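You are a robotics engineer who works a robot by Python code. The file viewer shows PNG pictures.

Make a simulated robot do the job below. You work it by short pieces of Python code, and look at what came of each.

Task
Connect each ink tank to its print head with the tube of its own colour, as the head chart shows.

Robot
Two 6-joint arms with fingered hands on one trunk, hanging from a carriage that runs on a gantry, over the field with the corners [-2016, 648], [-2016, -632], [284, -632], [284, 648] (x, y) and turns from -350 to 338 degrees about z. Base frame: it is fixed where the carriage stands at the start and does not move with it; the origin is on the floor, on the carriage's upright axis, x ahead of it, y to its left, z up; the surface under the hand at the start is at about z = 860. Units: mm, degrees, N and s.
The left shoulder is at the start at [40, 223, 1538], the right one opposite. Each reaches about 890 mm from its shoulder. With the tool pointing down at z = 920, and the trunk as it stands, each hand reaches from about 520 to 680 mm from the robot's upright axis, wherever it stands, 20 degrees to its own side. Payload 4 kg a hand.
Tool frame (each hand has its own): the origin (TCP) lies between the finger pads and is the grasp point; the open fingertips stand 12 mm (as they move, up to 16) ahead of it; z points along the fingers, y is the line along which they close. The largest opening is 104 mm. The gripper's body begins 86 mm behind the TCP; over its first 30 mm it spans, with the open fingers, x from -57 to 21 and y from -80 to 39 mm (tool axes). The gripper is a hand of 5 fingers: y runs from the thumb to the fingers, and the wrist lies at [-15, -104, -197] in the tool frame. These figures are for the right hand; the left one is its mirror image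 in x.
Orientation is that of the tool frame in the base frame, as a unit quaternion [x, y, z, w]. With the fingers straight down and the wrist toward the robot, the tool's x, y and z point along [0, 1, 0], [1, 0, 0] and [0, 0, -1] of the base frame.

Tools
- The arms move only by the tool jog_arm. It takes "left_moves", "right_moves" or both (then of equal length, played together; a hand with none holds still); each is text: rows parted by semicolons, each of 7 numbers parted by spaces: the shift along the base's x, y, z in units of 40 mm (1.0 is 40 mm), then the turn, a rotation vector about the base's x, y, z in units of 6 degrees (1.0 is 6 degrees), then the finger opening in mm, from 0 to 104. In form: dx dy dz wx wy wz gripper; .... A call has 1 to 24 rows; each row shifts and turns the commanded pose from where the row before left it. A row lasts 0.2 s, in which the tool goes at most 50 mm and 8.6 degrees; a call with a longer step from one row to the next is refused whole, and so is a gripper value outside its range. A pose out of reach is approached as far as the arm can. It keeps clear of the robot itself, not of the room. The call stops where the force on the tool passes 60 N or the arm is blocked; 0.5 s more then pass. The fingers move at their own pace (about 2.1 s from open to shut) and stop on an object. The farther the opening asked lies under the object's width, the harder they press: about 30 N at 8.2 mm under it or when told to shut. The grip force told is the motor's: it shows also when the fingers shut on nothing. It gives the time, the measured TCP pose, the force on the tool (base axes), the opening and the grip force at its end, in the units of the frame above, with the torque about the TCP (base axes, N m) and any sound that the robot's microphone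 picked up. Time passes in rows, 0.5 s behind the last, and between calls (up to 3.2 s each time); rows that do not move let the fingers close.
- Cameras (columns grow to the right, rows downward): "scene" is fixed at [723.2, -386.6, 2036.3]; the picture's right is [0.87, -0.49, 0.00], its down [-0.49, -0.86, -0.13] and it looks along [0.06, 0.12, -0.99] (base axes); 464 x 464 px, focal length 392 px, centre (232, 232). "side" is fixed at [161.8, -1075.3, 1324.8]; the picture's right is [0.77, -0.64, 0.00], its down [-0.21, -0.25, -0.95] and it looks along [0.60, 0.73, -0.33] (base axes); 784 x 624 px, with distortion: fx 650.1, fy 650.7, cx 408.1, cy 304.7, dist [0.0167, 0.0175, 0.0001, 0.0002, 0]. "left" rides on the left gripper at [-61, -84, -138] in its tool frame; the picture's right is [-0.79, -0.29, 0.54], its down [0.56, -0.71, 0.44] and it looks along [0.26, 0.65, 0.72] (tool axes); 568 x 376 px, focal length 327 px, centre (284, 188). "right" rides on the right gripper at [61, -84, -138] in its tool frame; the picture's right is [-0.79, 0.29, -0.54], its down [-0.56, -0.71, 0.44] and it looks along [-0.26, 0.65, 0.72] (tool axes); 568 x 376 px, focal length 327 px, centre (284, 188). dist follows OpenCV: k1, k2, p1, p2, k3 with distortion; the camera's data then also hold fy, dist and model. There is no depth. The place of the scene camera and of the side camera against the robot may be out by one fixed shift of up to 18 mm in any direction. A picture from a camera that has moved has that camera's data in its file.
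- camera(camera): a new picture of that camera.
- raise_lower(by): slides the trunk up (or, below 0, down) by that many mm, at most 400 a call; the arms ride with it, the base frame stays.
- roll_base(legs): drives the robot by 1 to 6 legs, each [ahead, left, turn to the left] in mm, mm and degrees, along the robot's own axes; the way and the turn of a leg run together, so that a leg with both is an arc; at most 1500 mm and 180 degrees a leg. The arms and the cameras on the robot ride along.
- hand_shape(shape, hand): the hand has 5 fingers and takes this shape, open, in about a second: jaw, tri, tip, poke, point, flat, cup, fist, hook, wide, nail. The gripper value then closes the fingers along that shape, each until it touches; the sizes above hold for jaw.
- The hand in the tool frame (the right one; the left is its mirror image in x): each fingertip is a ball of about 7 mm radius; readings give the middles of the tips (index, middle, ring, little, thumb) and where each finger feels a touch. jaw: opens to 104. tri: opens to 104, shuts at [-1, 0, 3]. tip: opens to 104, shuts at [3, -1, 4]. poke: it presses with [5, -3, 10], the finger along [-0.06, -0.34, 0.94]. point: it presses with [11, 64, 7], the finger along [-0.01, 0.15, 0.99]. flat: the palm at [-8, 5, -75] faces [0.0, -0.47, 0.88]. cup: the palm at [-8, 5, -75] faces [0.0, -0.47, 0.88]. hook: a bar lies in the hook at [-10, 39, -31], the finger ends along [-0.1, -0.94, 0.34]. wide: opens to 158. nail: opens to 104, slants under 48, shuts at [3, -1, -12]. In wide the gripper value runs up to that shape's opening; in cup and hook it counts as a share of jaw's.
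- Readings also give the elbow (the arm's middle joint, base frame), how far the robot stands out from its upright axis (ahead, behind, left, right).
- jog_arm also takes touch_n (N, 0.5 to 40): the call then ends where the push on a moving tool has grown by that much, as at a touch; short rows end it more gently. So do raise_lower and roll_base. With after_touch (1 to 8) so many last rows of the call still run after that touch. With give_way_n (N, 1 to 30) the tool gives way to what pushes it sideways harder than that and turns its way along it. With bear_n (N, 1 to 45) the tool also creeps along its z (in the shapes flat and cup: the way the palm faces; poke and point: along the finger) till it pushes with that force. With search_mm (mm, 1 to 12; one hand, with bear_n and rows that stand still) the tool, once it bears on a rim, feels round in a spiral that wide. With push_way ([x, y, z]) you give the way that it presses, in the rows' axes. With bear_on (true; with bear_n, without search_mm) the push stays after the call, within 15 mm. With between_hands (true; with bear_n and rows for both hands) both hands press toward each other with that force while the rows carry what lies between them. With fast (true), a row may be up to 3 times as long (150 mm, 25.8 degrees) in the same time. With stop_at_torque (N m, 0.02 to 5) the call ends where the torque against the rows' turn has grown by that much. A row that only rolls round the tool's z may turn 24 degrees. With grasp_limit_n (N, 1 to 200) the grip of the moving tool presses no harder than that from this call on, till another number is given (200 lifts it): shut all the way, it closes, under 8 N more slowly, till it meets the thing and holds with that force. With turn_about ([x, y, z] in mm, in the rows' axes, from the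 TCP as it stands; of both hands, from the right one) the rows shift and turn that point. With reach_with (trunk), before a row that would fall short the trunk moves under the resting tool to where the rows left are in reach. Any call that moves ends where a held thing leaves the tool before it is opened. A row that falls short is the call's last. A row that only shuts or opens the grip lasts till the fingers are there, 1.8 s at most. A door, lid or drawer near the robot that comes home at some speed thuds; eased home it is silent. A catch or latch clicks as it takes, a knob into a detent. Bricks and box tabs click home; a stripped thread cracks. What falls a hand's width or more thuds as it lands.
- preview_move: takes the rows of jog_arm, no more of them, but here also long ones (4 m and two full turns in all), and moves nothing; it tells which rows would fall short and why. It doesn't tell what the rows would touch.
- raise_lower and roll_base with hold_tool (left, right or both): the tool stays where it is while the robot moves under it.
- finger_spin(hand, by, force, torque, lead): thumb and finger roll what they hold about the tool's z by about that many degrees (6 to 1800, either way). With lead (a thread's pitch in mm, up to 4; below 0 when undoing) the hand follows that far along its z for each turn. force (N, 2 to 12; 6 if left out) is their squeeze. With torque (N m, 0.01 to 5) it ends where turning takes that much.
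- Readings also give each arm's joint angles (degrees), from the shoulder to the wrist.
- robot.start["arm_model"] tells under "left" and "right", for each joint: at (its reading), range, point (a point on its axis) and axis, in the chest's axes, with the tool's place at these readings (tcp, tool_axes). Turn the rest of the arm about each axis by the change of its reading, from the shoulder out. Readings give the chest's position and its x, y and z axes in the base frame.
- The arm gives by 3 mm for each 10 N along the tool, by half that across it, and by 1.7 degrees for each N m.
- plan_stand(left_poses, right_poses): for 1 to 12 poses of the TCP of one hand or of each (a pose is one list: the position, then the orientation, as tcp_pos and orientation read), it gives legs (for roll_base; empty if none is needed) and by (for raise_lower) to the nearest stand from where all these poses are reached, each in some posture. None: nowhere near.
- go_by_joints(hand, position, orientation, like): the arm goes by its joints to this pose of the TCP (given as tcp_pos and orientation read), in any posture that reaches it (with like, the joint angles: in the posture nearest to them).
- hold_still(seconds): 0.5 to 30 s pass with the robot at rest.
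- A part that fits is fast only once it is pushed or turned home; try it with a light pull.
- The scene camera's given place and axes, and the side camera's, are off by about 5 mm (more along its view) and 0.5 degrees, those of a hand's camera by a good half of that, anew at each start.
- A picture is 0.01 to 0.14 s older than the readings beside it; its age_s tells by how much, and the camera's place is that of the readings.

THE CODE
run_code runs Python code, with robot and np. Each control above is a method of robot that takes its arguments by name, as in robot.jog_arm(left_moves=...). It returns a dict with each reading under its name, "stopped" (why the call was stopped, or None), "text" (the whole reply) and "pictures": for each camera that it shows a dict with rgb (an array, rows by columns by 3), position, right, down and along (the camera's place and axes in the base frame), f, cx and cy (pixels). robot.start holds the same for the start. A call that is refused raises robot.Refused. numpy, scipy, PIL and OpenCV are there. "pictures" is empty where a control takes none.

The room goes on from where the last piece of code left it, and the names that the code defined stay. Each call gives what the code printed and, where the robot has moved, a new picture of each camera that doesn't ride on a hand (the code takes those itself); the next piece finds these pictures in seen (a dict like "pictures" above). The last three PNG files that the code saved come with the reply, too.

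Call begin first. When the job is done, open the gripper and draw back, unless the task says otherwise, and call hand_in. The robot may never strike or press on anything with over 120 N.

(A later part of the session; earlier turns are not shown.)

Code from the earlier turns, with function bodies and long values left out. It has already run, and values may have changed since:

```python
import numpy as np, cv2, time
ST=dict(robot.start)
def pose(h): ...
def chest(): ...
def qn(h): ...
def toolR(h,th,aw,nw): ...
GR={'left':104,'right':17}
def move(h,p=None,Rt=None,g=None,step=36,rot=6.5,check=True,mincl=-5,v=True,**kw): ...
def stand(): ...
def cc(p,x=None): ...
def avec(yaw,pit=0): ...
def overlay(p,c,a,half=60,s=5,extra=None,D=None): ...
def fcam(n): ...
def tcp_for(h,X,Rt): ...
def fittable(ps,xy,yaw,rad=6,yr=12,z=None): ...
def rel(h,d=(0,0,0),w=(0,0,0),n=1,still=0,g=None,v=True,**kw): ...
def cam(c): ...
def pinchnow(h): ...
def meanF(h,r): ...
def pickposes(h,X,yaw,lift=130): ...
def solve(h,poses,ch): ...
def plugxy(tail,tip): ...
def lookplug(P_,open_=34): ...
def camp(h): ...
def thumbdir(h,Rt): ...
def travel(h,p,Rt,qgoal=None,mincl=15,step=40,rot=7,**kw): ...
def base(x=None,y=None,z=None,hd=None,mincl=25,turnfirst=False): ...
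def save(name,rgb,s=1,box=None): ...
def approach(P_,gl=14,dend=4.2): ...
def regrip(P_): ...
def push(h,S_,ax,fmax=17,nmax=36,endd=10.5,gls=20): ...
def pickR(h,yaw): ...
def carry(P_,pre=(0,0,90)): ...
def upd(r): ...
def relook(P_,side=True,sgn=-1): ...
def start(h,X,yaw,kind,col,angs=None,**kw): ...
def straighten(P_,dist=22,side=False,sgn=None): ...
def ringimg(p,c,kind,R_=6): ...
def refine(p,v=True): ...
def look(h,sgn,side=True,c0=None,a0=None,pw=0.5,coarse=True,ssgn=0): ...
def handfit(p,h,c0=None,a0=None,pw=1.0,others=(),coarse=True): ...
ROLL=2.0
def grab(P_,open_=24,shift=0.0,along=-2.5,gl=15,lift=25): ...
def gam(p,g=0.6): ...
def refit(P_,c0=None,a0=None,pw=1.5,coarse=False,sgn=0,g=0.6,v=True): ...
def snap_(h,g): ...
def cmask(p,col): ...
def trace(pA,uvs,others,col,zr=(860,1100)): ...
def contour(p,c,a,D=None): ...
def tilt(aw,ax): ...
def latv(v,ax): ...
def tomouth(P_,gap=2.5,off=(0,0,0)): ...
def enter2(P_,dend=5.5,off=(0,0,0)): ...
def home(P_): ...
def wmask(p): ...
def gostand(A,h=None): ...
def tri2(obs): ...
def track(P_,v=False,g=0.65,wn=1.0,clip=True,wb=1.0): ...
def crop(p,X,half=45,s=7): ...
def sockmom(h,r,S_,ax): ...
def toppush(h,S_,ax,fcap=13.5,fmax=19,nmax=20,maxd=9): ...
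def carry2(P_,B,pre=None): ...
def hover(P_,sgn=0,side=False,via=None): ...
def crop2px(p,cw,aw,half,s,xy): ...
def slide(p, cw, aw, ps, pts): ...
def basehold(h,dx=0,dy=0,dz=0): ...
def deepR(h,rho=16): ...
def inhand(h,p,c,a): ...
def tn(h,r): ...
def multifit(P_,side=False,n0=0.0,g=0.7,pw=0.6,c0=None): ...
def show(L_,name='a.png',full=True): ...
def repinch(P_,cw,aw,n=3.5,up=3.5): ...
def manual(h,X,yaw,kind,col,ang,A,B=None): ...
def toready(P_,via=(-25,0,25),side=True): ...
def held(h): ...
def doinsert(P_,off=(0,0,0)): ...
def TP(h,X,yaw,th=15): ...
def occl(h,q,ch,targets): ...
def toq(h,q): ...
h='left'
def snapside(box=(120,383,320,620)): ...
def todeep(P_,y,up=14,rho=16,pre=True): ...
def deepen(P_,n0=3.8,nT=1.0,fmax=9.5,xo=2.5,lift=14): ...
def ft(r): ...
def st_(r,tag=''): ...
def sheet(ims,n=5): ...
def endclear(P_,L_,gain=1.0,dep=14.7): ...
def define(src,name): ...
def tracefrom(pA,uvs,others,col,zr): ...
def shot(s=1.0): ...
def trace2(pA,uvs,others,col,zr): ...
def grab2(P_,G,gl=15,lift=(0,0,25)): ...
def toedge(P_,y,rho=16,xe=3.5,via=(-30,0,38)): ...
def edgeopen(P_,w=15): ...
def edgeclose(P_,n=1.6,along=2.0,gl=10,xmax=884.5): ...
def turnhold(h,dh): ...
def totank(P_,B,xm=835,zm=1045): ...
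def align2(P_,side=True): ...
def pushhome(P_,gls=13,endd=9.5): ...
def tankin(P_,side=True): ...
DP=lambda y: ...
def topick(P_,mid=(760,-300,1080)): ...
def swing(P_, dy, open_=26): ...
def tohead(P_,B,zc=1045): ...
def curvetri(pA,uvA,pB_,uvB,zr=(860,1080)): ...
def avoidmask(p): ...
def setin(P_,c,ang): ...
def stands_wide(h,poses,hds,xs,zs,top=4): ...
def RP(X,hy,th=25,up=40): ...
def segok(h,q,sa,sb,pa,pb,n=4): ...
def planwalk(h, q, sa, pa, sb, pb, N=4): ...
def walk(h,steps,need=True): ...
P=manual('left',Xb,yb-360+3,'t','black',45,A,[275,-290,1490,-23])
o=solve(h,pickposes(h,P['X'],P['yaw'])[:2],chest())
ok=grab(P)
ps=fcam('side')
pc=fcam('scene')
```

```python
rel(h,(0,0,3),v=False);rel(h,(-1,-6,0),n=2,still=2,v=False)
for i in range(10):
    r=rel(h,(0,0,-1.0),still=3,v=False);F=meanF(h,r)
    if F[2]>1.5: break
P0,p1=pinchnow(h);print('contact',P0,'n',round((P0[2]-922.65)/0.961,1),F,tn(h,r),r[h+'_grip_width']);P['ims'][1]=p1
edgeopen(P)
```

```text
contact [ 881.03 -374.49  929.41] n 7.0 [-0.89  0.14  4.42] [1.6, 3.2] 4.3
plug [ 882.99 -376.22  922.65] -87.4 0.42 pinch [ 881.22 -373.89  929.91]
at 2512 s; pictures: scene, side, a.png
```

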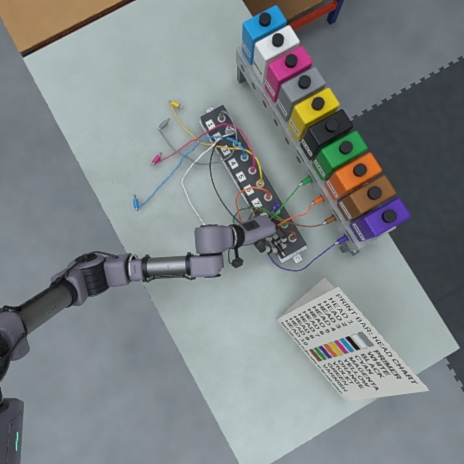

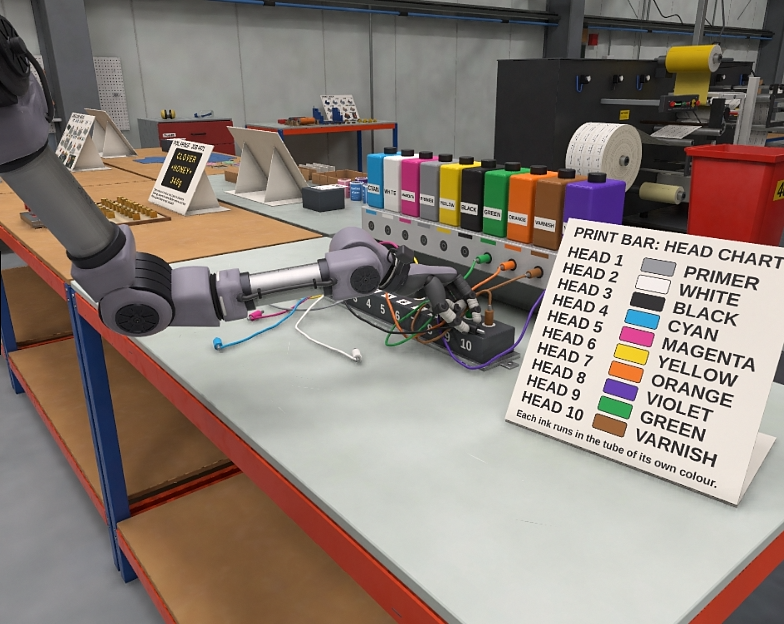

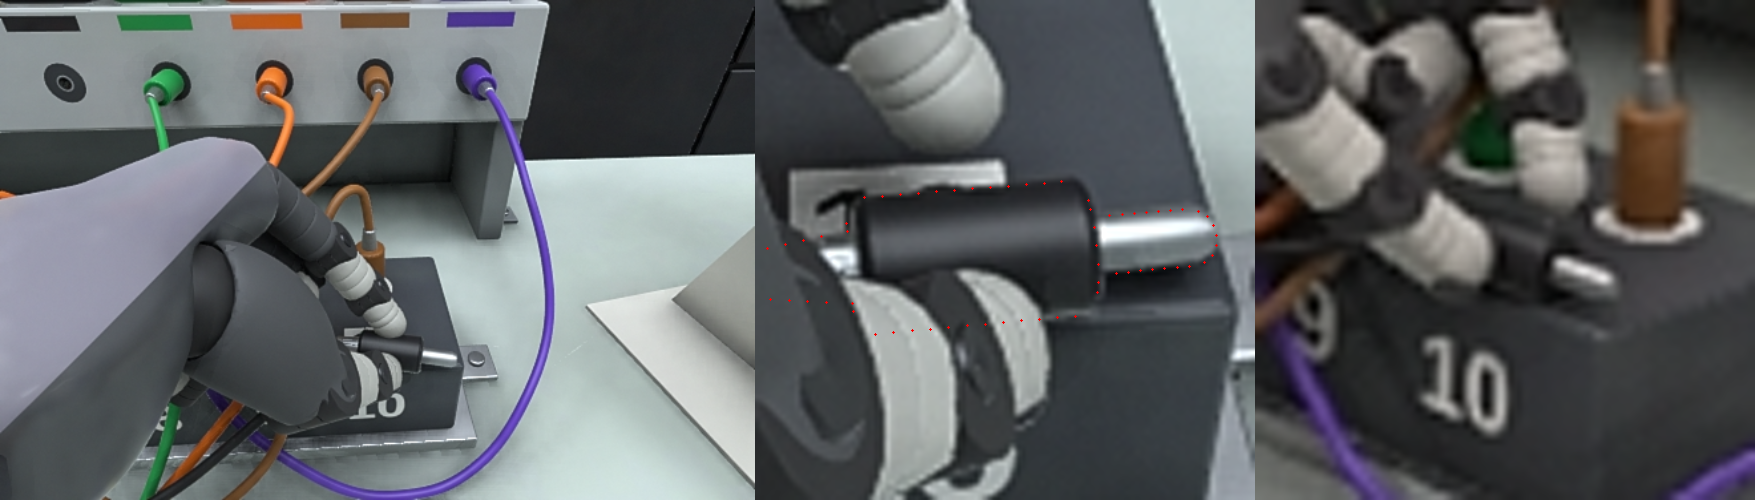

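```python
AVOID=[]
ok=edgeclose(P,along=1.5,xmax=883)
if ok:
    rel(h,(-25,40,30),n=4,v=False)
    L=totank(P,[275,-290,1490,-23])
```

```text
at [ 0.88 -0.4   0.06] [-0.26  0.29  1.01]
left p [ 861.2 -371.8  958. ] F [-0.15, -0.03, -0.29] w 6.9 gf 10.4 q [  9.  28.  93.  16. -42.  59.] | stop: None ['left_touch: [[-5.0, 5.9, 5.5], -, -, -, [0.3, -8.0, 2.5]]']
[1.7, 1.1] [ -0.3 -11.4   0.9  -2.6  13.4   2.9]
None
stand [ 110.1 -458.2 1436.9  -29.7] [ 836.7 -332.2 1004.5]
None stand [ 115.7 -463.7 1436.9  -23. ] [ 836.5 -332.7 1003.7]
left p [ 827.7 -369.4 1044.2] F [-0.1, 0.2, -0.9] w 6.9 gf 9.4 q [ 28.  10.  83.   5. -94. 144.] | stop: None ['left_touch: [[-4.8, 4.0, 4.1], -, -, -, [0.8, -7.5, 2.9]]']
None
stand [ 115.7 -463.7 1487.5  -23. ] [ 827.8 -369.6 1043.8]
stand [ 181.7 -291.7 1488.4  -22.8]
None
stand [ 276.6 -290.2 1488.5  -22.7] [ 901.  -198.7 1044.8]
left p [ 906.4 -194.6 1076.5] F [-0.4, 0.0, 0.3] w 6.9 gf 10.1 q [ 14.   7. 102.   3. -98. 147.] | stop: None ['left_touch: [[-4.9, 4.9, 3.9], -, -, -, [1.2, -8.0, 3.1]]']
left p [ 975.2 -192.9  989.7] F [0.36, 0.37, 0.57] w 6.9 gf 9.9 q [ 22.   8.  74.   4. -78. 144.] | stop: None ['left_touch: [[-5.3, 5.8, 4.7], -, -, -, [0.8, -7.8, 2.1]]']
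alts(n,tilt,s) [(np.float64(3.5), np.float64(3.6), np.float64(0.585)), (np.float64(3.6), np.float64(3.7), np.float64(0.585)), (np.float64(3.6), np.float64(3.7), np.float64(0.585)), (np.float64(1.7), np.float64(-5.8), np.float64(0.501))]
inhand [-0.39 -1.26  3.54] [2.6  3.57]
[0.8, 1.0] tip-S [-37.05  -3.99  -2.31] [ 1.   -0.08 -0.01]
at 2543 s; pictures: scene, side, b.png, a.png
```

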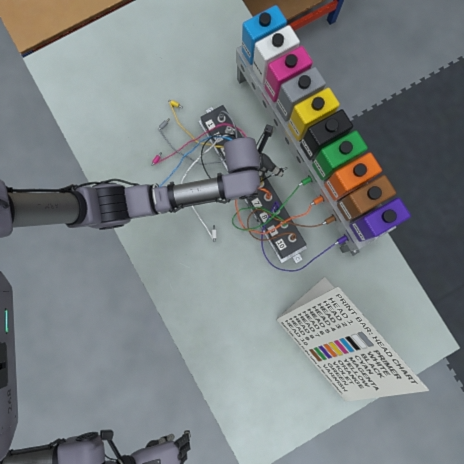

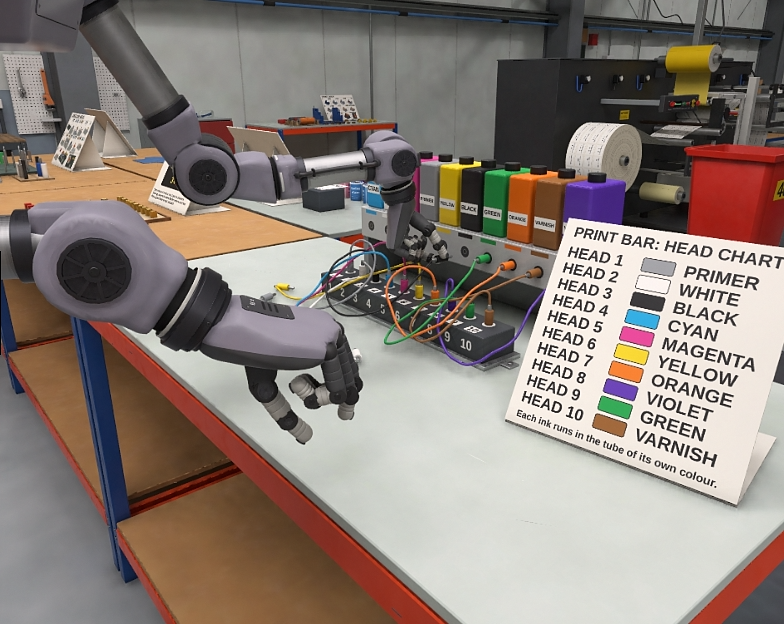

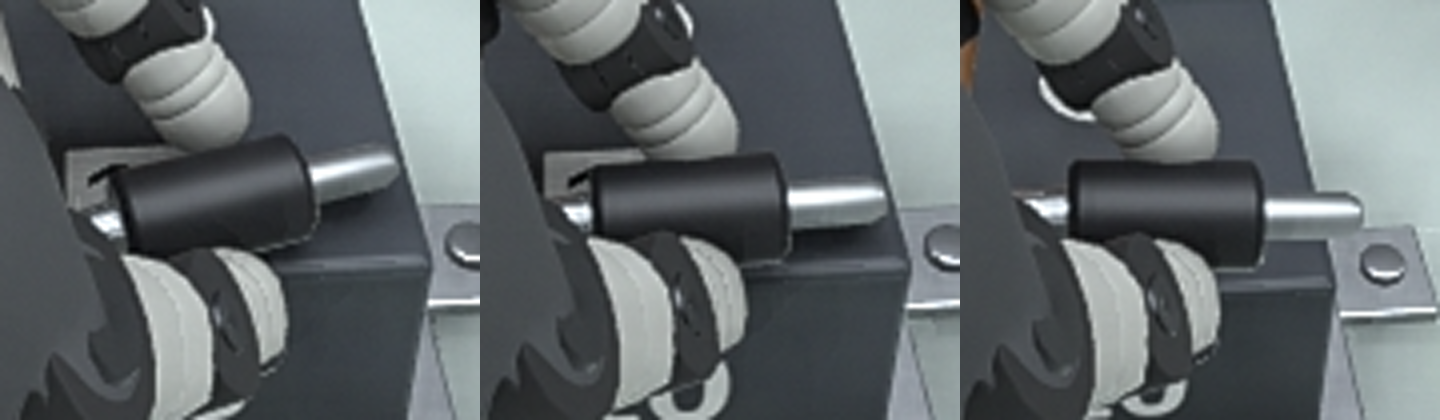

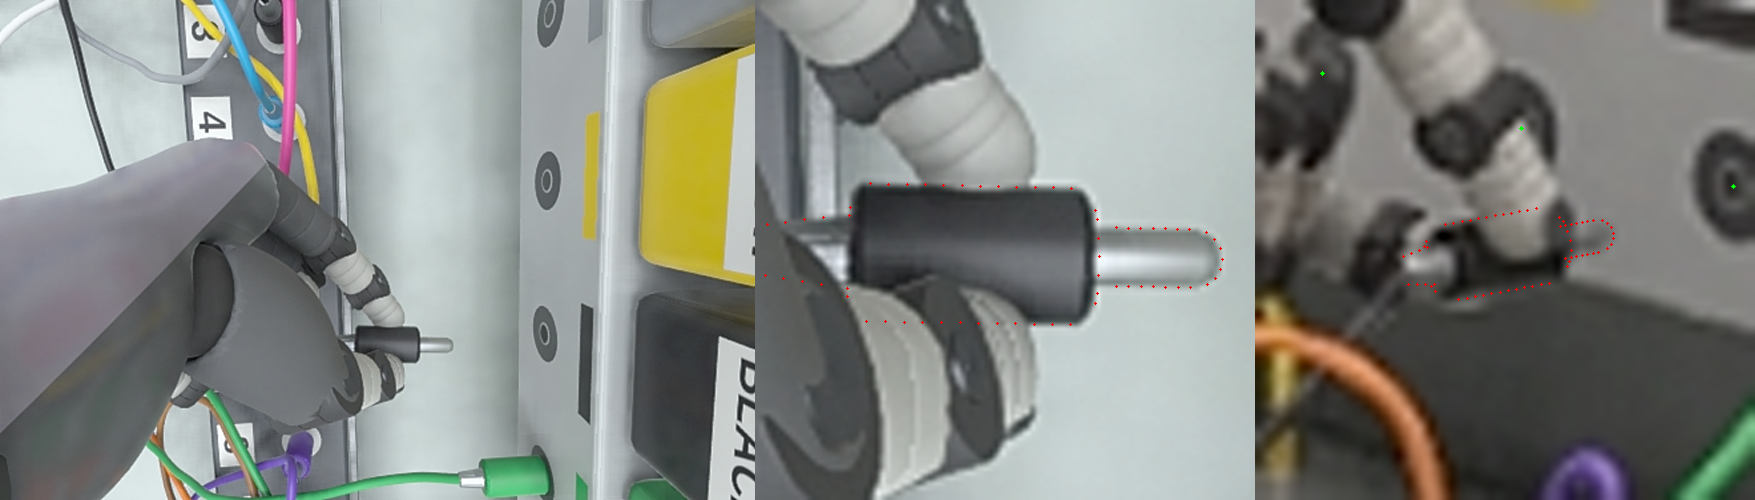

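```python
tankin(P)
```

```text
alts(n,tilt,s) [(np.float64(3.0), np.float64(4.0), np.float64(0.551)), (np.float64(2.8), np.float64(3.1), np.float64(0.55)), (np.float64(3.0), np.float64(2.7), np.float64(0.55)), (np.float64(2.0), np.float64(-2.4), np.float64(0.516))]
inhand [-0.47 -1.02  3.  ] [2.53 4.01]
[-18.     0.39  -0.72] [ 1.   -0.02 -0.01]
alts(n,tilt,s) [(np.float64(2.6), np.float64(-0.8), np.float64(0.533)), (np.float64(2.6), np.float64(-0.8), np.float64(0.533)), (np.float64(3.2), np.float64(2.1), np.float64(0.532)), (np.float64(3.3), np.float64(1.6), np.float64(0.532))]
inhand [-0.41 -0.94  2.55] [ 5.38 -0.82]
[-7.45  0.35  1.97] [1.   0.02 0.09] [ -0.3 -11.4   0.9  -2.2  12.2   2.6]
mouth: ball off [ 0.   -0.38 -0.35] gap 2.8 axis [1.   0.01 0.08] tilt 4.6 s 0.36
[-1.9 0.1 l[0.  0.4] t6] [-0.7 -0.3 l[-0.4  0. ] t6] [0.4 0.1 l[0.  0.3] t4] [1.4 0.4 l[ 0.3 -0.1] t6] [2.1 1.4 l[0.4 0.4] t5] [3.3 1.2 l[0.4 0.8] t6] [4.0 1.9 l[0.2 1. ] t3] [5.3 3.0 l[-0.3  0.8] t5] [5.5 3.9 l[-0.1  0.5] t5] [5.5 3.9 l[-0.1  0.6] t5] [5.5 2.8 l[0.2 0.4] t4] [5.4 4.8 l[0.8 0.3] t7] entered ball [2.36 0.4  2.06] axis [ 0.99 -0.01  0.11] [-4.75  0.84  0.3 ]
16 steps [14.8 12.0N e(2.1,-3.2) F(-1.8,-1.0) u(0.02,-0.01) w6.2 g20 s2.5] [12.6 9.2N e(1.4,-2.7) F(-2.1,-0.6) u(0.03,-0.00) w6.2 g20 s2.5] [10.9 10.1N e(1.6,-2.8) F(-2.0,-1.1) u(-0.02,0.00) w6.2 g18 s2.5 ['heard: snap']]
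pressed [-15.02   2.87   2.01] []
unloaded [-3.66  1.98 -3.25]
gap,tilt,off [-0.84 -1.84  1.58 -0.08 -0.14] s 0.7
left p [ 945.1 -157.6 1113.2] F [-0.4, 1.2, 0.0] w 23.5 gf 0.1 q [  18.   14.  100.    9. -100.  151.] | stop: None []
DONE t black
at 2591 s; pictures: scene, side, a.png, b.png, c.png
```

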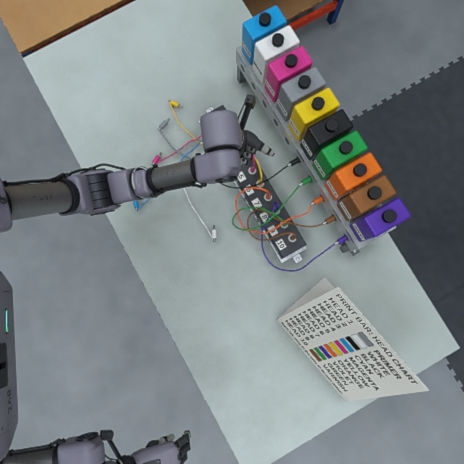

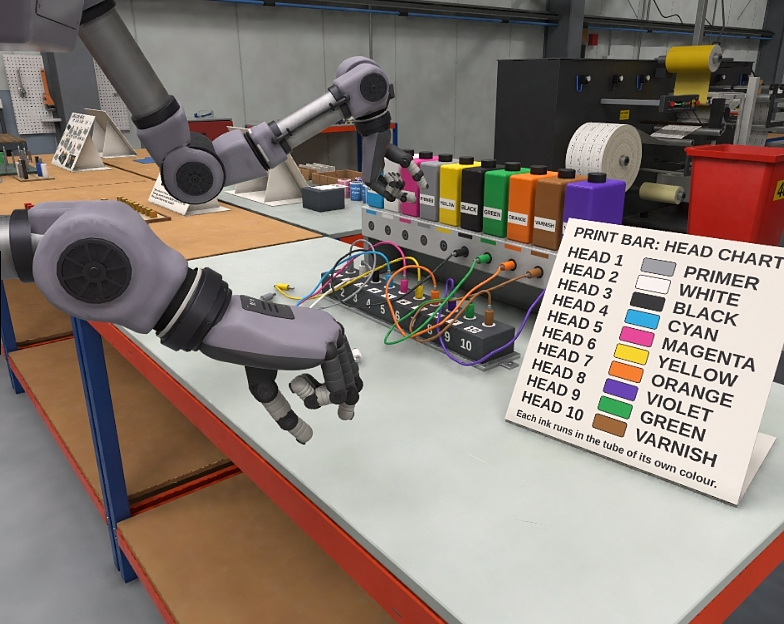

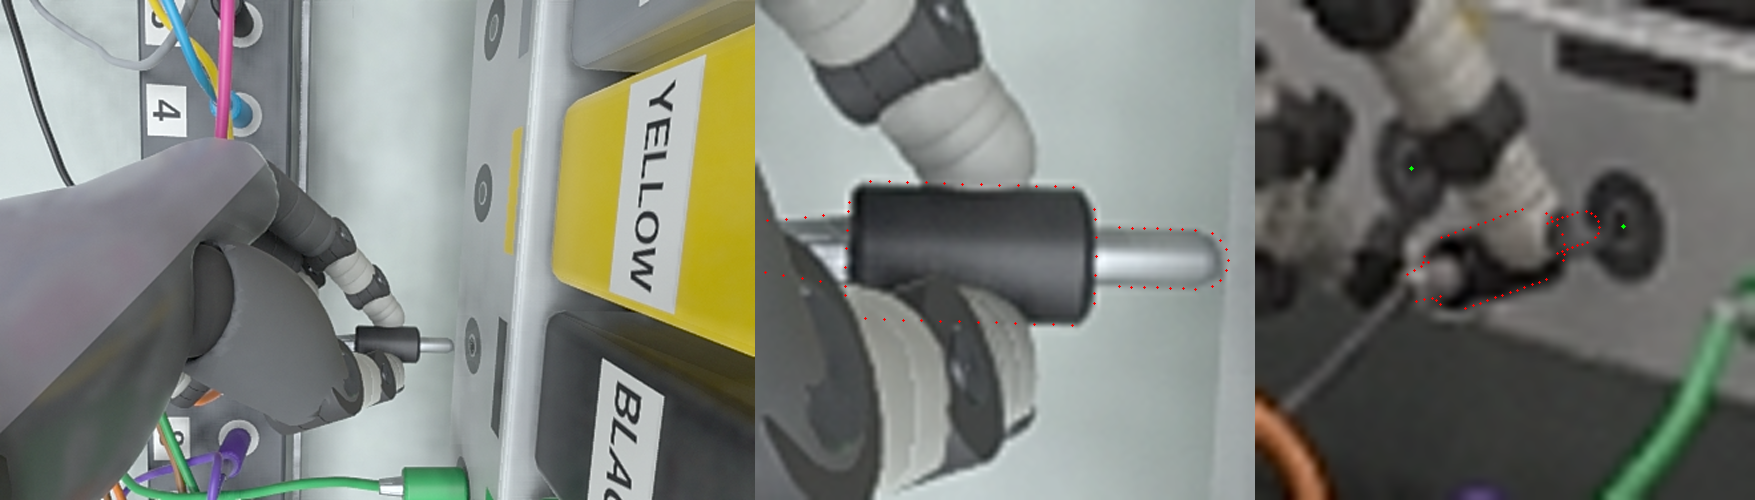

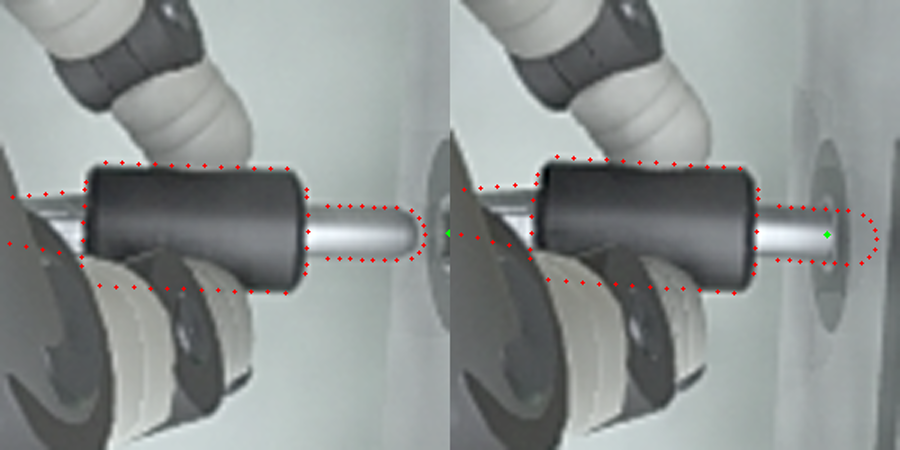

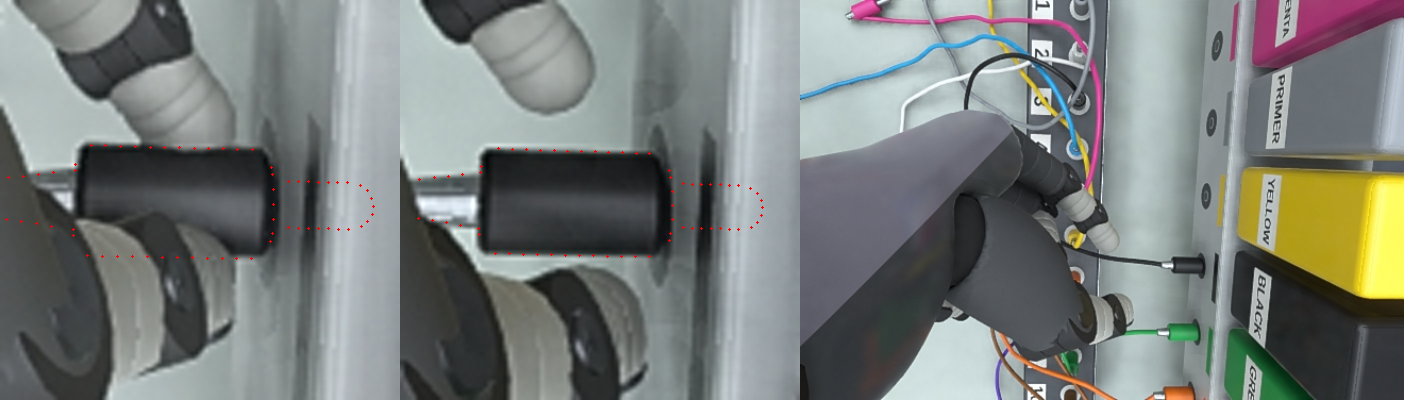

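```python
rel(h,(-90,0,20),n=4,v=False);base(x=100)
pc=fcam('scene');save('a.png',cv2.resize(pc['rgb'][80:260,110:290],None,fx=5,fy=5,interpolation=cv2.INTER_CUBIC))
Xc,yc=plugxy((135.7,203.5),(135,195));print(Xc,yc)
print('turn');r2=stands_wide(h,RP(Xc,-115)+RP([630,-10],-160)+RP([670,-10],-215),(-75,-60,-45),(0,80,160,240),(1330,1410),top=5)
print('pick+edge');r2=stands_wide(h,pickposes(h,[670,-10],-35)+DP(55),(-30,-15,0),(40,120,200),(1330,1410),top=5)
```

```text
stand [  99.8 -291.2 1487.4  -22.9]
[583.54 -43.58 867.3 ] 66.71186858940654
turn
60.2 [  80.  300. 1330.  -75.] [ -9.  16. 109. -11. -68.  81.] [65, 25, 65, 25, 65, 25] 563 594
58.6 [  80.  150. 1330.  -60.] [-17.  13. 119.  -6. -63.  66.] [65, 25, 65, 25, 65, 25] 496 493
56.9 [ 160.  300. 1410.  -75.] [-11.  -0.  98. -28. -54.  82.] [65, 25, 65, 25, 65, 25] 509 551
56.0 [ 160.  300. 1330.  -75.] [-10.  -1. 113. -24. -68.  74.] [65, 25, 65, 25, 65, 25] 485 518
55.0 [  80.  225. 1410.  -75.] [-21.  19. 103. -15. -50.  91.] [65, 25, 65, 25, 65, 25] 584 623
pick+edge
56.9 [ 120. -225. 1330.  -15.] [ -6.   1. 105. -30. -68. 100.] [49, 14, 144, 65, 26] 156 181
56.3 [ 120. -300. 1330.  -15.] [-10.  16. 107. -18. -68. 106.] [49, 14, 144, 65, 26] 156 181
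56.2 [ 200. -375. 1330.    0.] [-10.  11. 109. -13. -63.  89.] [49, 14, 144, 65, 26] 39 146
55.4 [  40. -150. 1330.  -30.] [ -2.  11. 100. -27. -76. 116.] [49, 14, 144, 65, 26] 329 301
54.7 [  40.  -75. 1330.  -30.] [  4.  -1.  93. -38. -75. 114.] [49, 14, 144, 65, 26] 329 301
at 2594 s; pictures: scene, side, a.png
```

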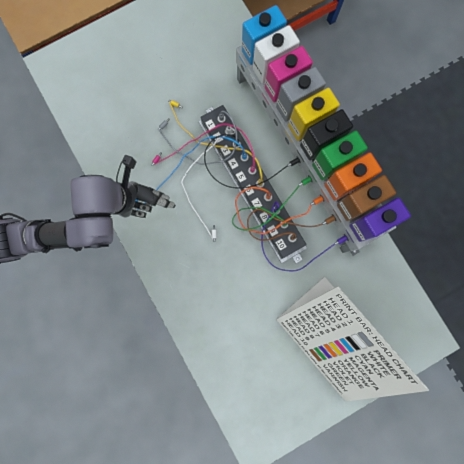

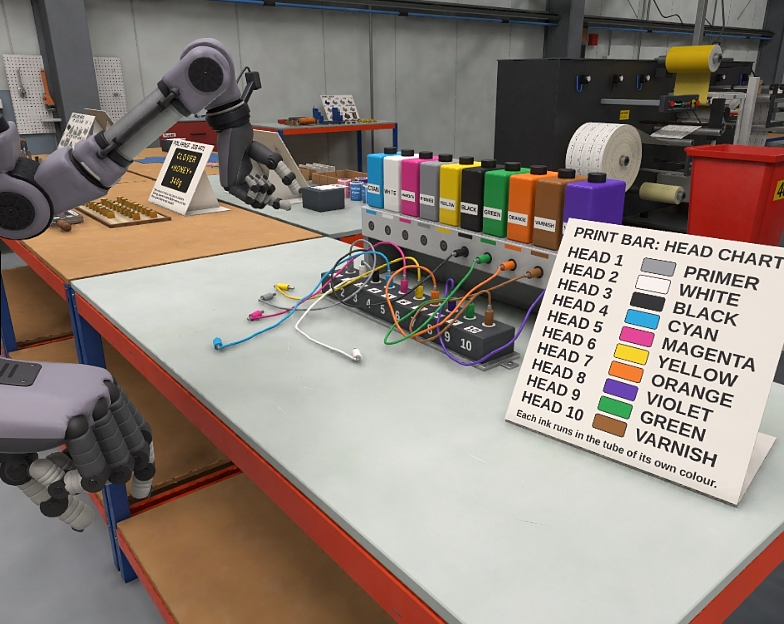

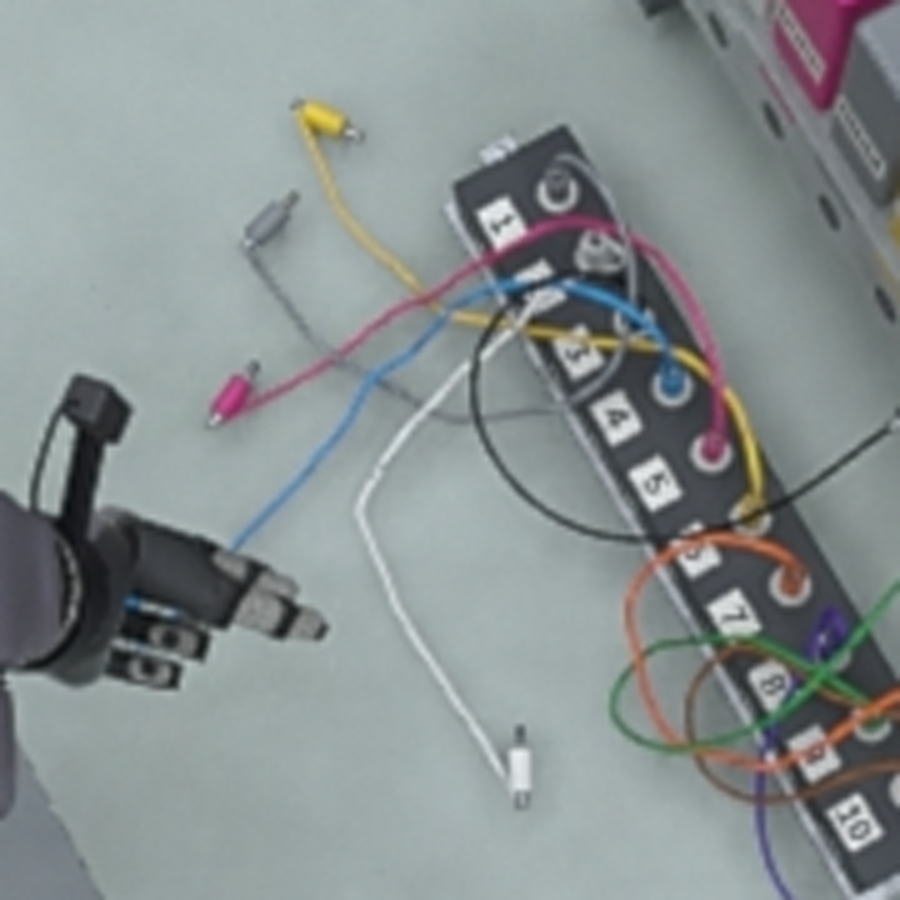

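```python
print('turn');r2=stands_wide(h,RP(Xc,-113)+RP([610,-110],-160)+RP([650,-170],-210),(-75,-60,-45),(0,80,160),(1330,1410),top=5)
print('pick+edge');r2=stands_wide(h,pickposes(h,[650,-170],-30)+[TP(h,[780,0,980],-70,35)]+DP(55),(-45,-30,-15,0),(0,60,120,200),(1330,1410),top=5)
```

```text
turn
55.5 [  80.  225. 1330.  -75.] [-23.  24. 118. -10. -65.  92.] [65, 25, 65, 25, 65, 25] 563 594
55.2 [  80.  150. 1330.  -60.] [-17.  12. 118.  -8. -64.  68.] [65, 25, 65, 25, 65, 25] 496 493
53.9 [ 160.  300. 1330.  -75.] [-10.  -2. 113. -26. -69.  76.] [65, 25, 65, 25, 65, 25] 485 518
46.3 [  80.   75. 1330.  -45.] [-12.   3. 118.  -3. -65.  46.] [65, 25, 65, 25, 65, 25] 394 374
pick+edge
42.6 [   0.  -75. 1410.  -45.] [ 14.  -1.  66. -45. -74. 143.] [49, 14, 144, 110, 65, 26] 489 439
42.0 [ 120. -300. 1410.  -30.] [-14.  -1.  96. -43. -66. 129.] [49, 14, 144, 109, 65, 26] 279 260
at 2594 s; pictures: none, as the robot has not moved
```

```python
def lookrev(X,yaw,hy,th=25,open_=30,back=30,up=38):
    GR[h]=open_;p_,R_=TP(h,np.r_[X[:2],870]-avec(hy)*back+[0,0,up],hy,th);o=solve(h,[(p_,R_)],chest())
    travel(h,p_+[0,0,70],R_,None);move(h,p_,R_,v=False);rel(h,still=2,v=False)
    p=cc(cam(h));c,y,s=fittable([p],X,yaw,rad=8,yr=15);print('plug',c,round(y,1),round(s,2),qn(h).round())
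    save('a.png',np.hstack([cv2.resize(p['rgb'],None,fx=1.6,fy=1.6,interpolation=cv2.INTER_CUBIC)[:600],overlay(p,c,avec(y),60,5)]));return c,y,p
p_,R_=TP(h,[680,-150,1130],-80,25);travel(h,p_,R_)
base(hd=-63);base(x=55,y=170);base(z=1330)
c,y,p=lookrev(Xc,yc,yc-180)
```

```text
left p [ 677.  -145.2 1132. ] F [0.8, -0.6, -0.5] w 23.5 gf 0.0 q [ -2.  20. 124.   4. -82.  64.] | stop: None []
stand [ 101.3 -288.5 1488.4  -62.6]
stand [  53.5  163.3 1487.6  -62.5]
stand [  53.5  163.7 1331.4  -62.5]
left p [598.3 -11.5 977.3] F [-0.6, -0.9, 0.1] w 28.3 gf 0.0 q [-22.  43. 133.   7. -75.  91.] | stop: None []
plug [581.68 -44.08 867.3 ] 70.7 0.5 [-21.  29. 124.   0. -67.  81.]
at 2607 s; pictures: scene, side, a.png
```

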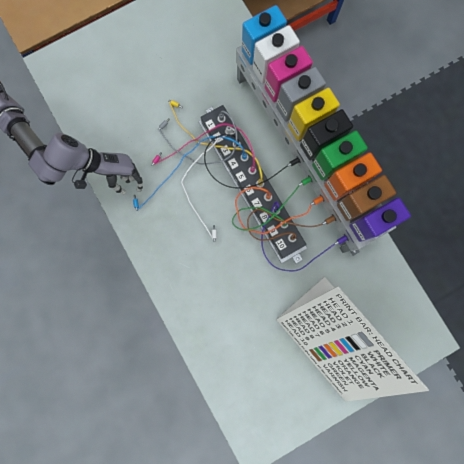

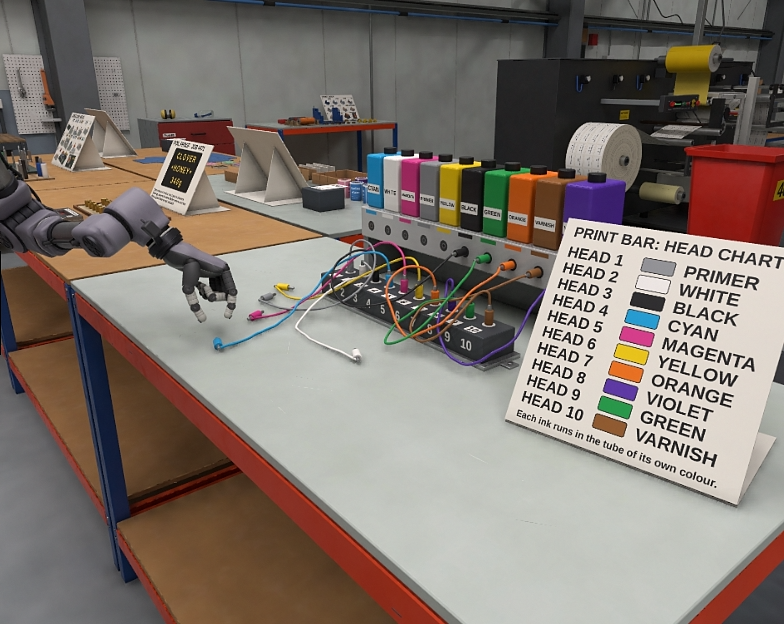

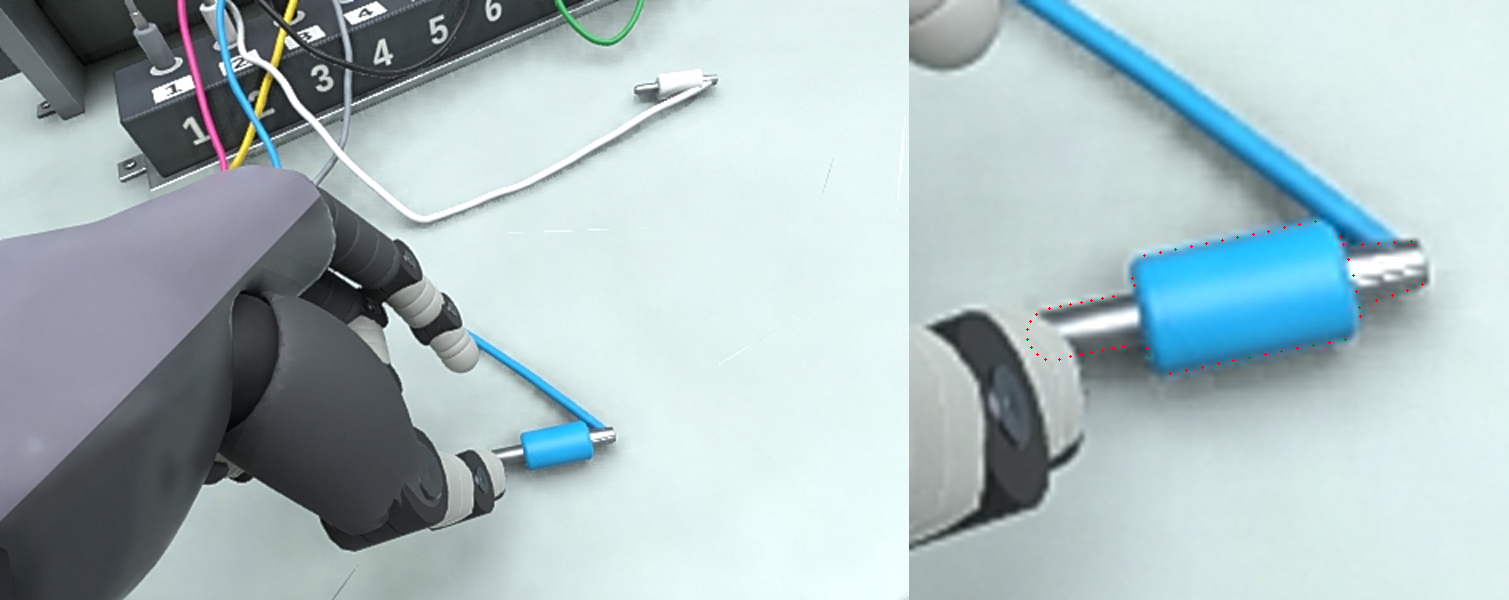

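```python
def revgrab(c,hy,th=25,open_=20,along=-2.0,gl=12,lift=28):
    Rt=toolR(h,th,avec(hy),[0,0,-1]);td=thumbdir(h,Rt);Rt=toolR(h,th,avec(hy),np.array([0,0,-1.])+td*np.tan(np.radians(ROLL)))
    G=c+avec(hy)*along+td*0.5;G[2]=869.3;GR[h]=open_
    move(h,tcp_for(h,G+[0,0,22],Rt),Rt,step=12,rot=4,v=False)
    P0,p=camp(h);rel(h,G+[0,0,9]-P0,n=3,still=2,v=False)
    return grab2(dict(h=h),G,gl=gl,lift=(0,0,lift))
def setdown(xy,hy,th=25,open_=26,zc=898,via=None):
    if via is not None: move(h,*TP(h,np.r_[via[:2],zc],via[2],th),step=14,rot=5,v=False)
    move(h,*TP(h,np.r_[xy,zc],hy,th),step=14,rot=5,v=False)
    if not held(h): raise Exception('lost plug?')
    P0,p=camp(h);rel(h,[0,0,875-P0[2]],n=4,still=2,v=False)
    for i in range(10):
        r=rel(h,(0,0,-1.0),still=3,v=False)
        if meanF(h,r)[2]>1.0: break
    rel(h,(0,0,1),v=False);GR[h]=open_;rel(h,still=1,v=False);P0,p=camp(h);rel(h,-avec(hy)*25+[0,0,40],n=5,still=2)
    p=cc(cam(h));c,y,s=fittable([p],P0,hy+180,rad=8,yr=24);print('plug',c,round(y,1),round(s,2))
    save('a.png',np.hstack([cv2.resize(p['rgb'],None,fx=1.6,fy=1.6,interpolation=cv2.INTER_CUBIC)[:600],overlay(p,c,avec(y),60,5)]));return c,y
ok=revgrab(c,y-180,along=-3)
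if ok:
    print(solve(h,RP([610,-110],-160)+RP([655,-160],-215),chest()))
    c,y=setdown([655,-160],-215,via=[610,-110,-160])
```

```text
touch at [2.17 0.26 0.69] [-0.25  0.77  4.41] [[-2.9, 17.9, 12.1], None, None, None, [5.5, -19.9, 10.4]]
left p [586.3 -36.3 897.1] F [-0.19, 0.22, 0.0] w 6.8 gf 5.6 q [-14.  19. 120.  -5. -72.  76.] | stop: None ['left_touch: [[-3.9, 6.0, 4.2], -, -, -, [-0.6, -8.1, 5.5]]']
[1.2, 3.0] [  0.2 -11.9   0.5  -0.5  12.1   0.6]
None
left p [ 661.4 -164.1  898.9] F [0.1, -0.3, -0.3] w 28.5 gf 0.0 q [ 59.  23.  20.  52. -90. -66.] | stop: None ['left hand out of reach, approached as far as the arm can: row 2 (row 2: the arm is stretched; short by 5.0 mm and 0.0 degrees)']
plug [ 658.23 -162.32  867.3 ] -29.6 0.22
at 2638 s; pictures: scene, side, c.png, a.png
```

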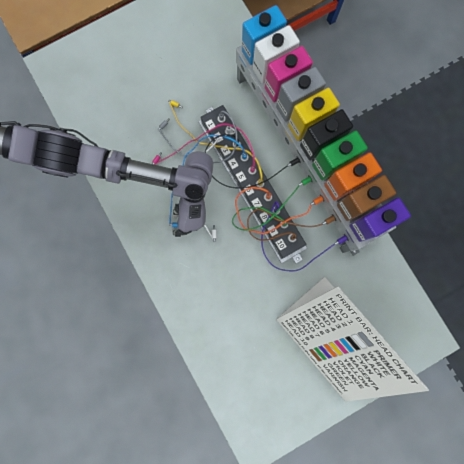

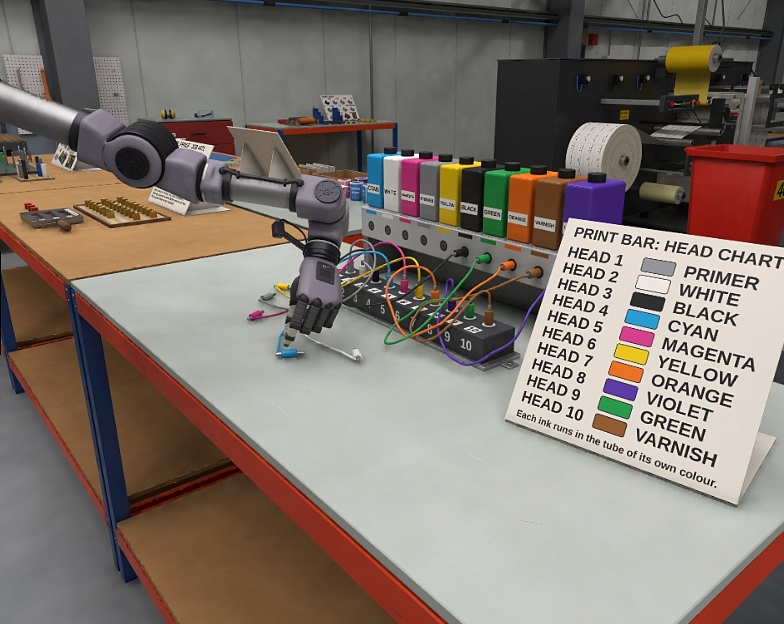

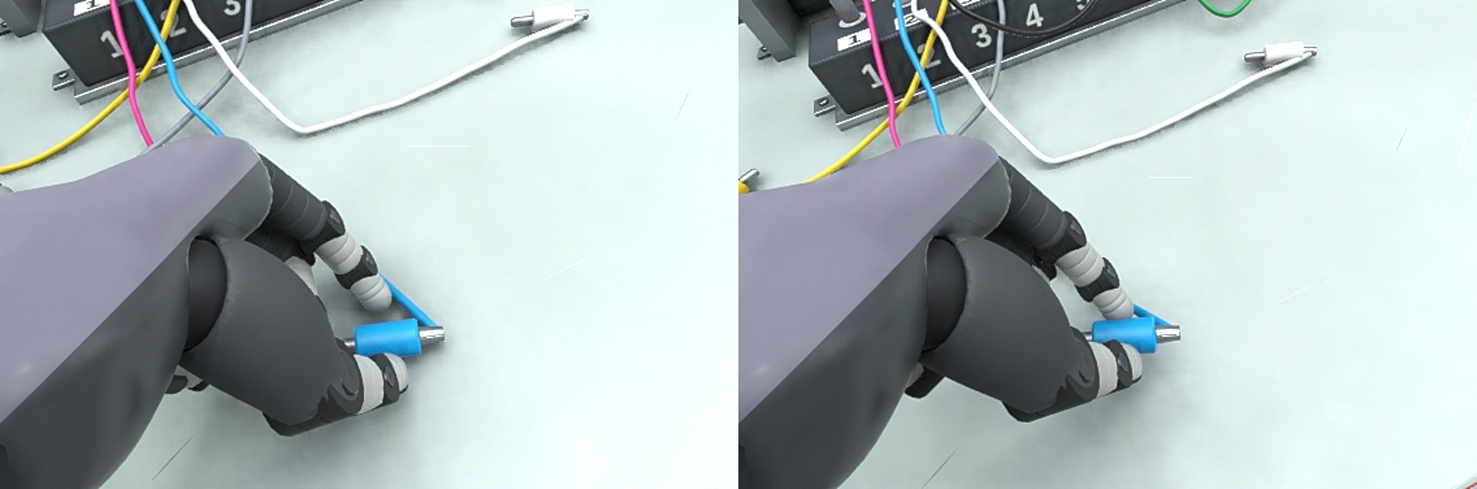

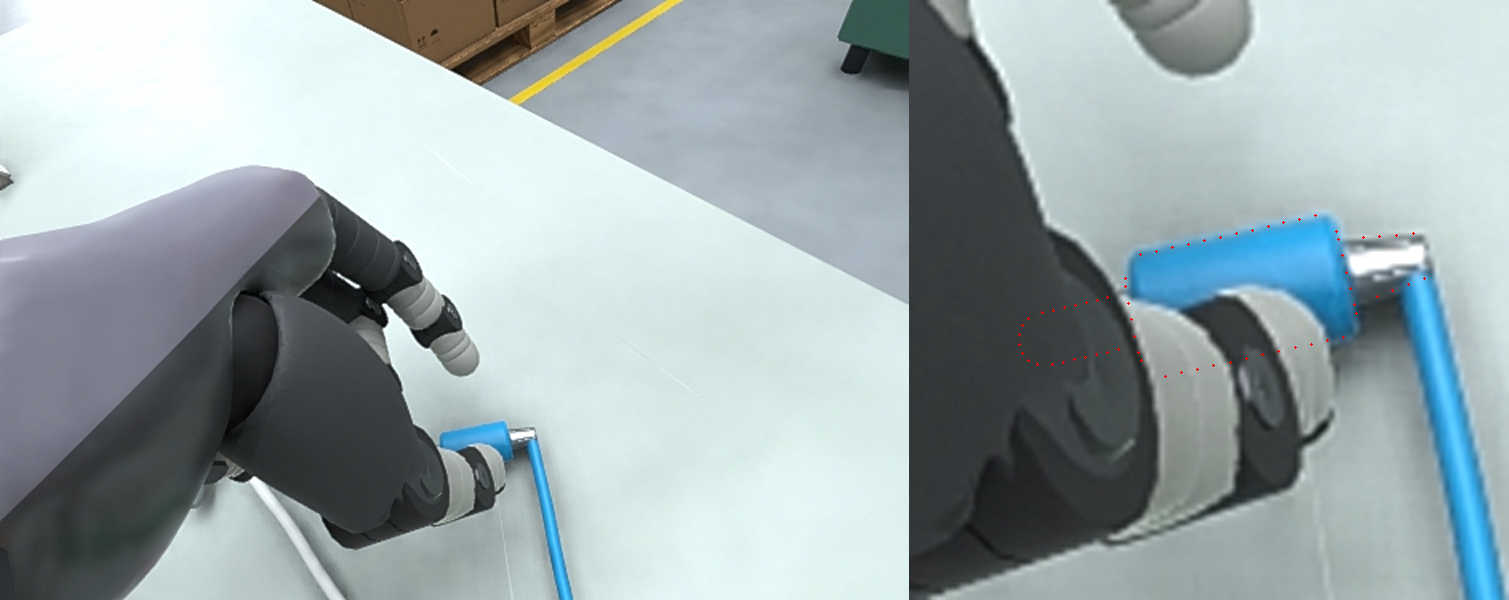

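```python
Xc,yc=c,y
rel(h,(-10,30,70),n=4,v=False)
r2=stands_wide(h,pickposes(h,Xc,yc),(-30,-15),(0,60,120),(1330,),top=5)
r2=stands_wide(h,[TP(h,[790,40,985],-80,35)]+DP(55),(-30,-15),(60,120,200),(1330,),top=5)
```

```text
65.0 [   0. -600. 1330.  -15.] [  5.  34.  80.  -0. -57. 108.] [49, 14, 144] 177 99
65.0 [   0. -525. 1330.  -15.] [  7.  24.  84. -10. -63. 107.] [49, 14, 144] 236 127
65.0 [   0. -450. 1330.  -15.] [ 10.  13.  85. -20. -67. 106.] [49, 14, 144] 272 177
64.4 [  60. -525. 1330.  -15.] [ -5.  26.  97. -10. -66. 112.] [49, 14, 144] 213 127
62.7 [  60. -450. 1330.  -15.] [ -0.  13.  98. -21. -70. 108.] [49, 14, 144] 213 177
65.0 [  60.   75. 1330.  -30.] [ 25.  14.  78.   5. -44.  53.] [102, 65, 26] 310 286
65.0 [ 120.  -75. 1330.  -30.] [ -0.  39.  98.  19. -38.  67.] [102, 65, 26] 251 243
65.0 [ 120.    0. 1330.  -30.] [  8.  25.  97.  11. -46.  60.] [102, 65, 26] 251 243
65.0 [ 120. -150. 1330.  -15.] [ 19.  24.  86.  33. -46.  34.] [102, 65, 26] 156 181
65.0 [ 120.  -75. 1330.  -15.] [ 22.  13.  86.  21. -49.  35.] [102, 65, 26] 156 181
at 2639 s; pictures: scene, side
```

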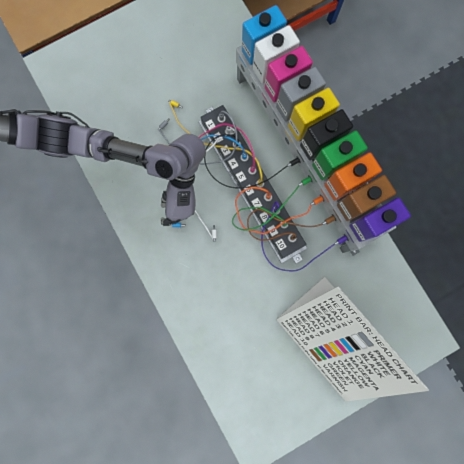

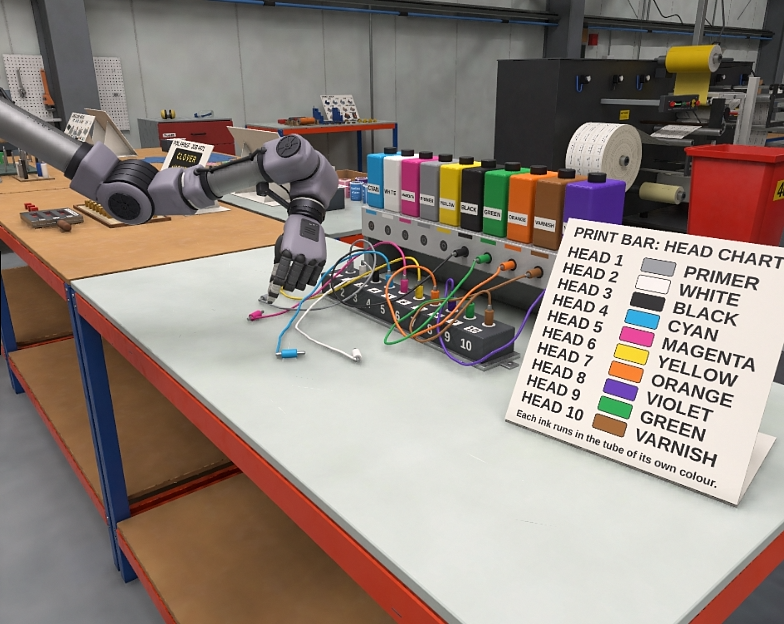

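```python
p_,R_=TP(h,[640,-60,1080],-120,25);travel(h,p_,R_)
base(x=0);base(hd=-15);base(x=40,y=-430)
P=manual('left',Xc,yc,'t','cyan',45,stand(),[275,-20,1490,-20])
lookplug(P)
```

```text
Traceback (most recent call last):
  File "code262", line 1, in <module>
    p_,R_=TP(h,[640,-60,1080],-120,25);travel(h,p_,R_)
                                       ~~~~~~^^^^^^^^^
  File "code55", line 28, in travel
    return _travel(h,p,Rt,qgoal,mincl,step,rot,**kw)
  File "code36", line 21, in travel
    raise Exception('no travel path '+str(pathcheck(h,opts[0])))
Exception: no travel path {'ok': False, 'm': -99, 'cl': np.float64(129.85416019465288), 'sm': 0, 'j2': np.float64(33.02733049699741), 'q': array([-13.6 ,  73.98, 128.3 ,  39.14, -59.19,  87.94])}
at 2639 s; pictures: none, as the robot has not moved
```

```python
QMID=np.array([5,18,100,5,-70,55.])
def neutral(z=1450):
    if stand()[2]<z-10: base(z=z)
    toq(h,QMID);print(pose(h)[0])
neutral()
base(x=0);base(hd=-15);base(x=40,y=-430);base(z=1330)
P=manual('left',Xc,yc,'t','cyan',45,stand(),[275,-20,1490,-20])
lookplug(P)
```

```text
stand [  53.4  163.7 1451.6  -62.5]
left p [ 643.7 -119.9 1002.4] F [-0.7, 0.2, 0.3] w 27.6 gf 0.0 q [  5.  18. 100.   5. -70.  55.] | stop: None []
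[ 643.7 -119.9 1002.4]
stand [   0.7  163.4 1451.9  -62.4]
stand [  -0.3  163.3 1451.9  -15.6]
stand [  54.8 -433.1 1452.   -15. ]
Traceback (most recent call last):
  File "code263", line 6, in <module>
    base(x=0);base(hd=-15);base(x=40,y=-430);base(z=1330)
                                             ~~~~^^^^^^^^
  File "code63", line 4, in base
    a=stand();return _base(x,y,z,hd,min(mincl,basecheck(a,a)-1),turnfirst)
                     ~~~~~^^^^^^^^^^^^^^^^^^^^^^^^^^^^^^^^^^^^^^^^^^^^^^^^
  File "code8", line 24, in base
    if cl<mincl: raise Exception(f'base path {s_} clearance {cl}')
                 ^^^^^^^^^^^^^^^^^^^^^^^^^^^^^^^^^^^^^^^^^^^^^^^^^
Exception: base path z clearance 5.96895316589746
at 2652 s; pictures: scene, side
```

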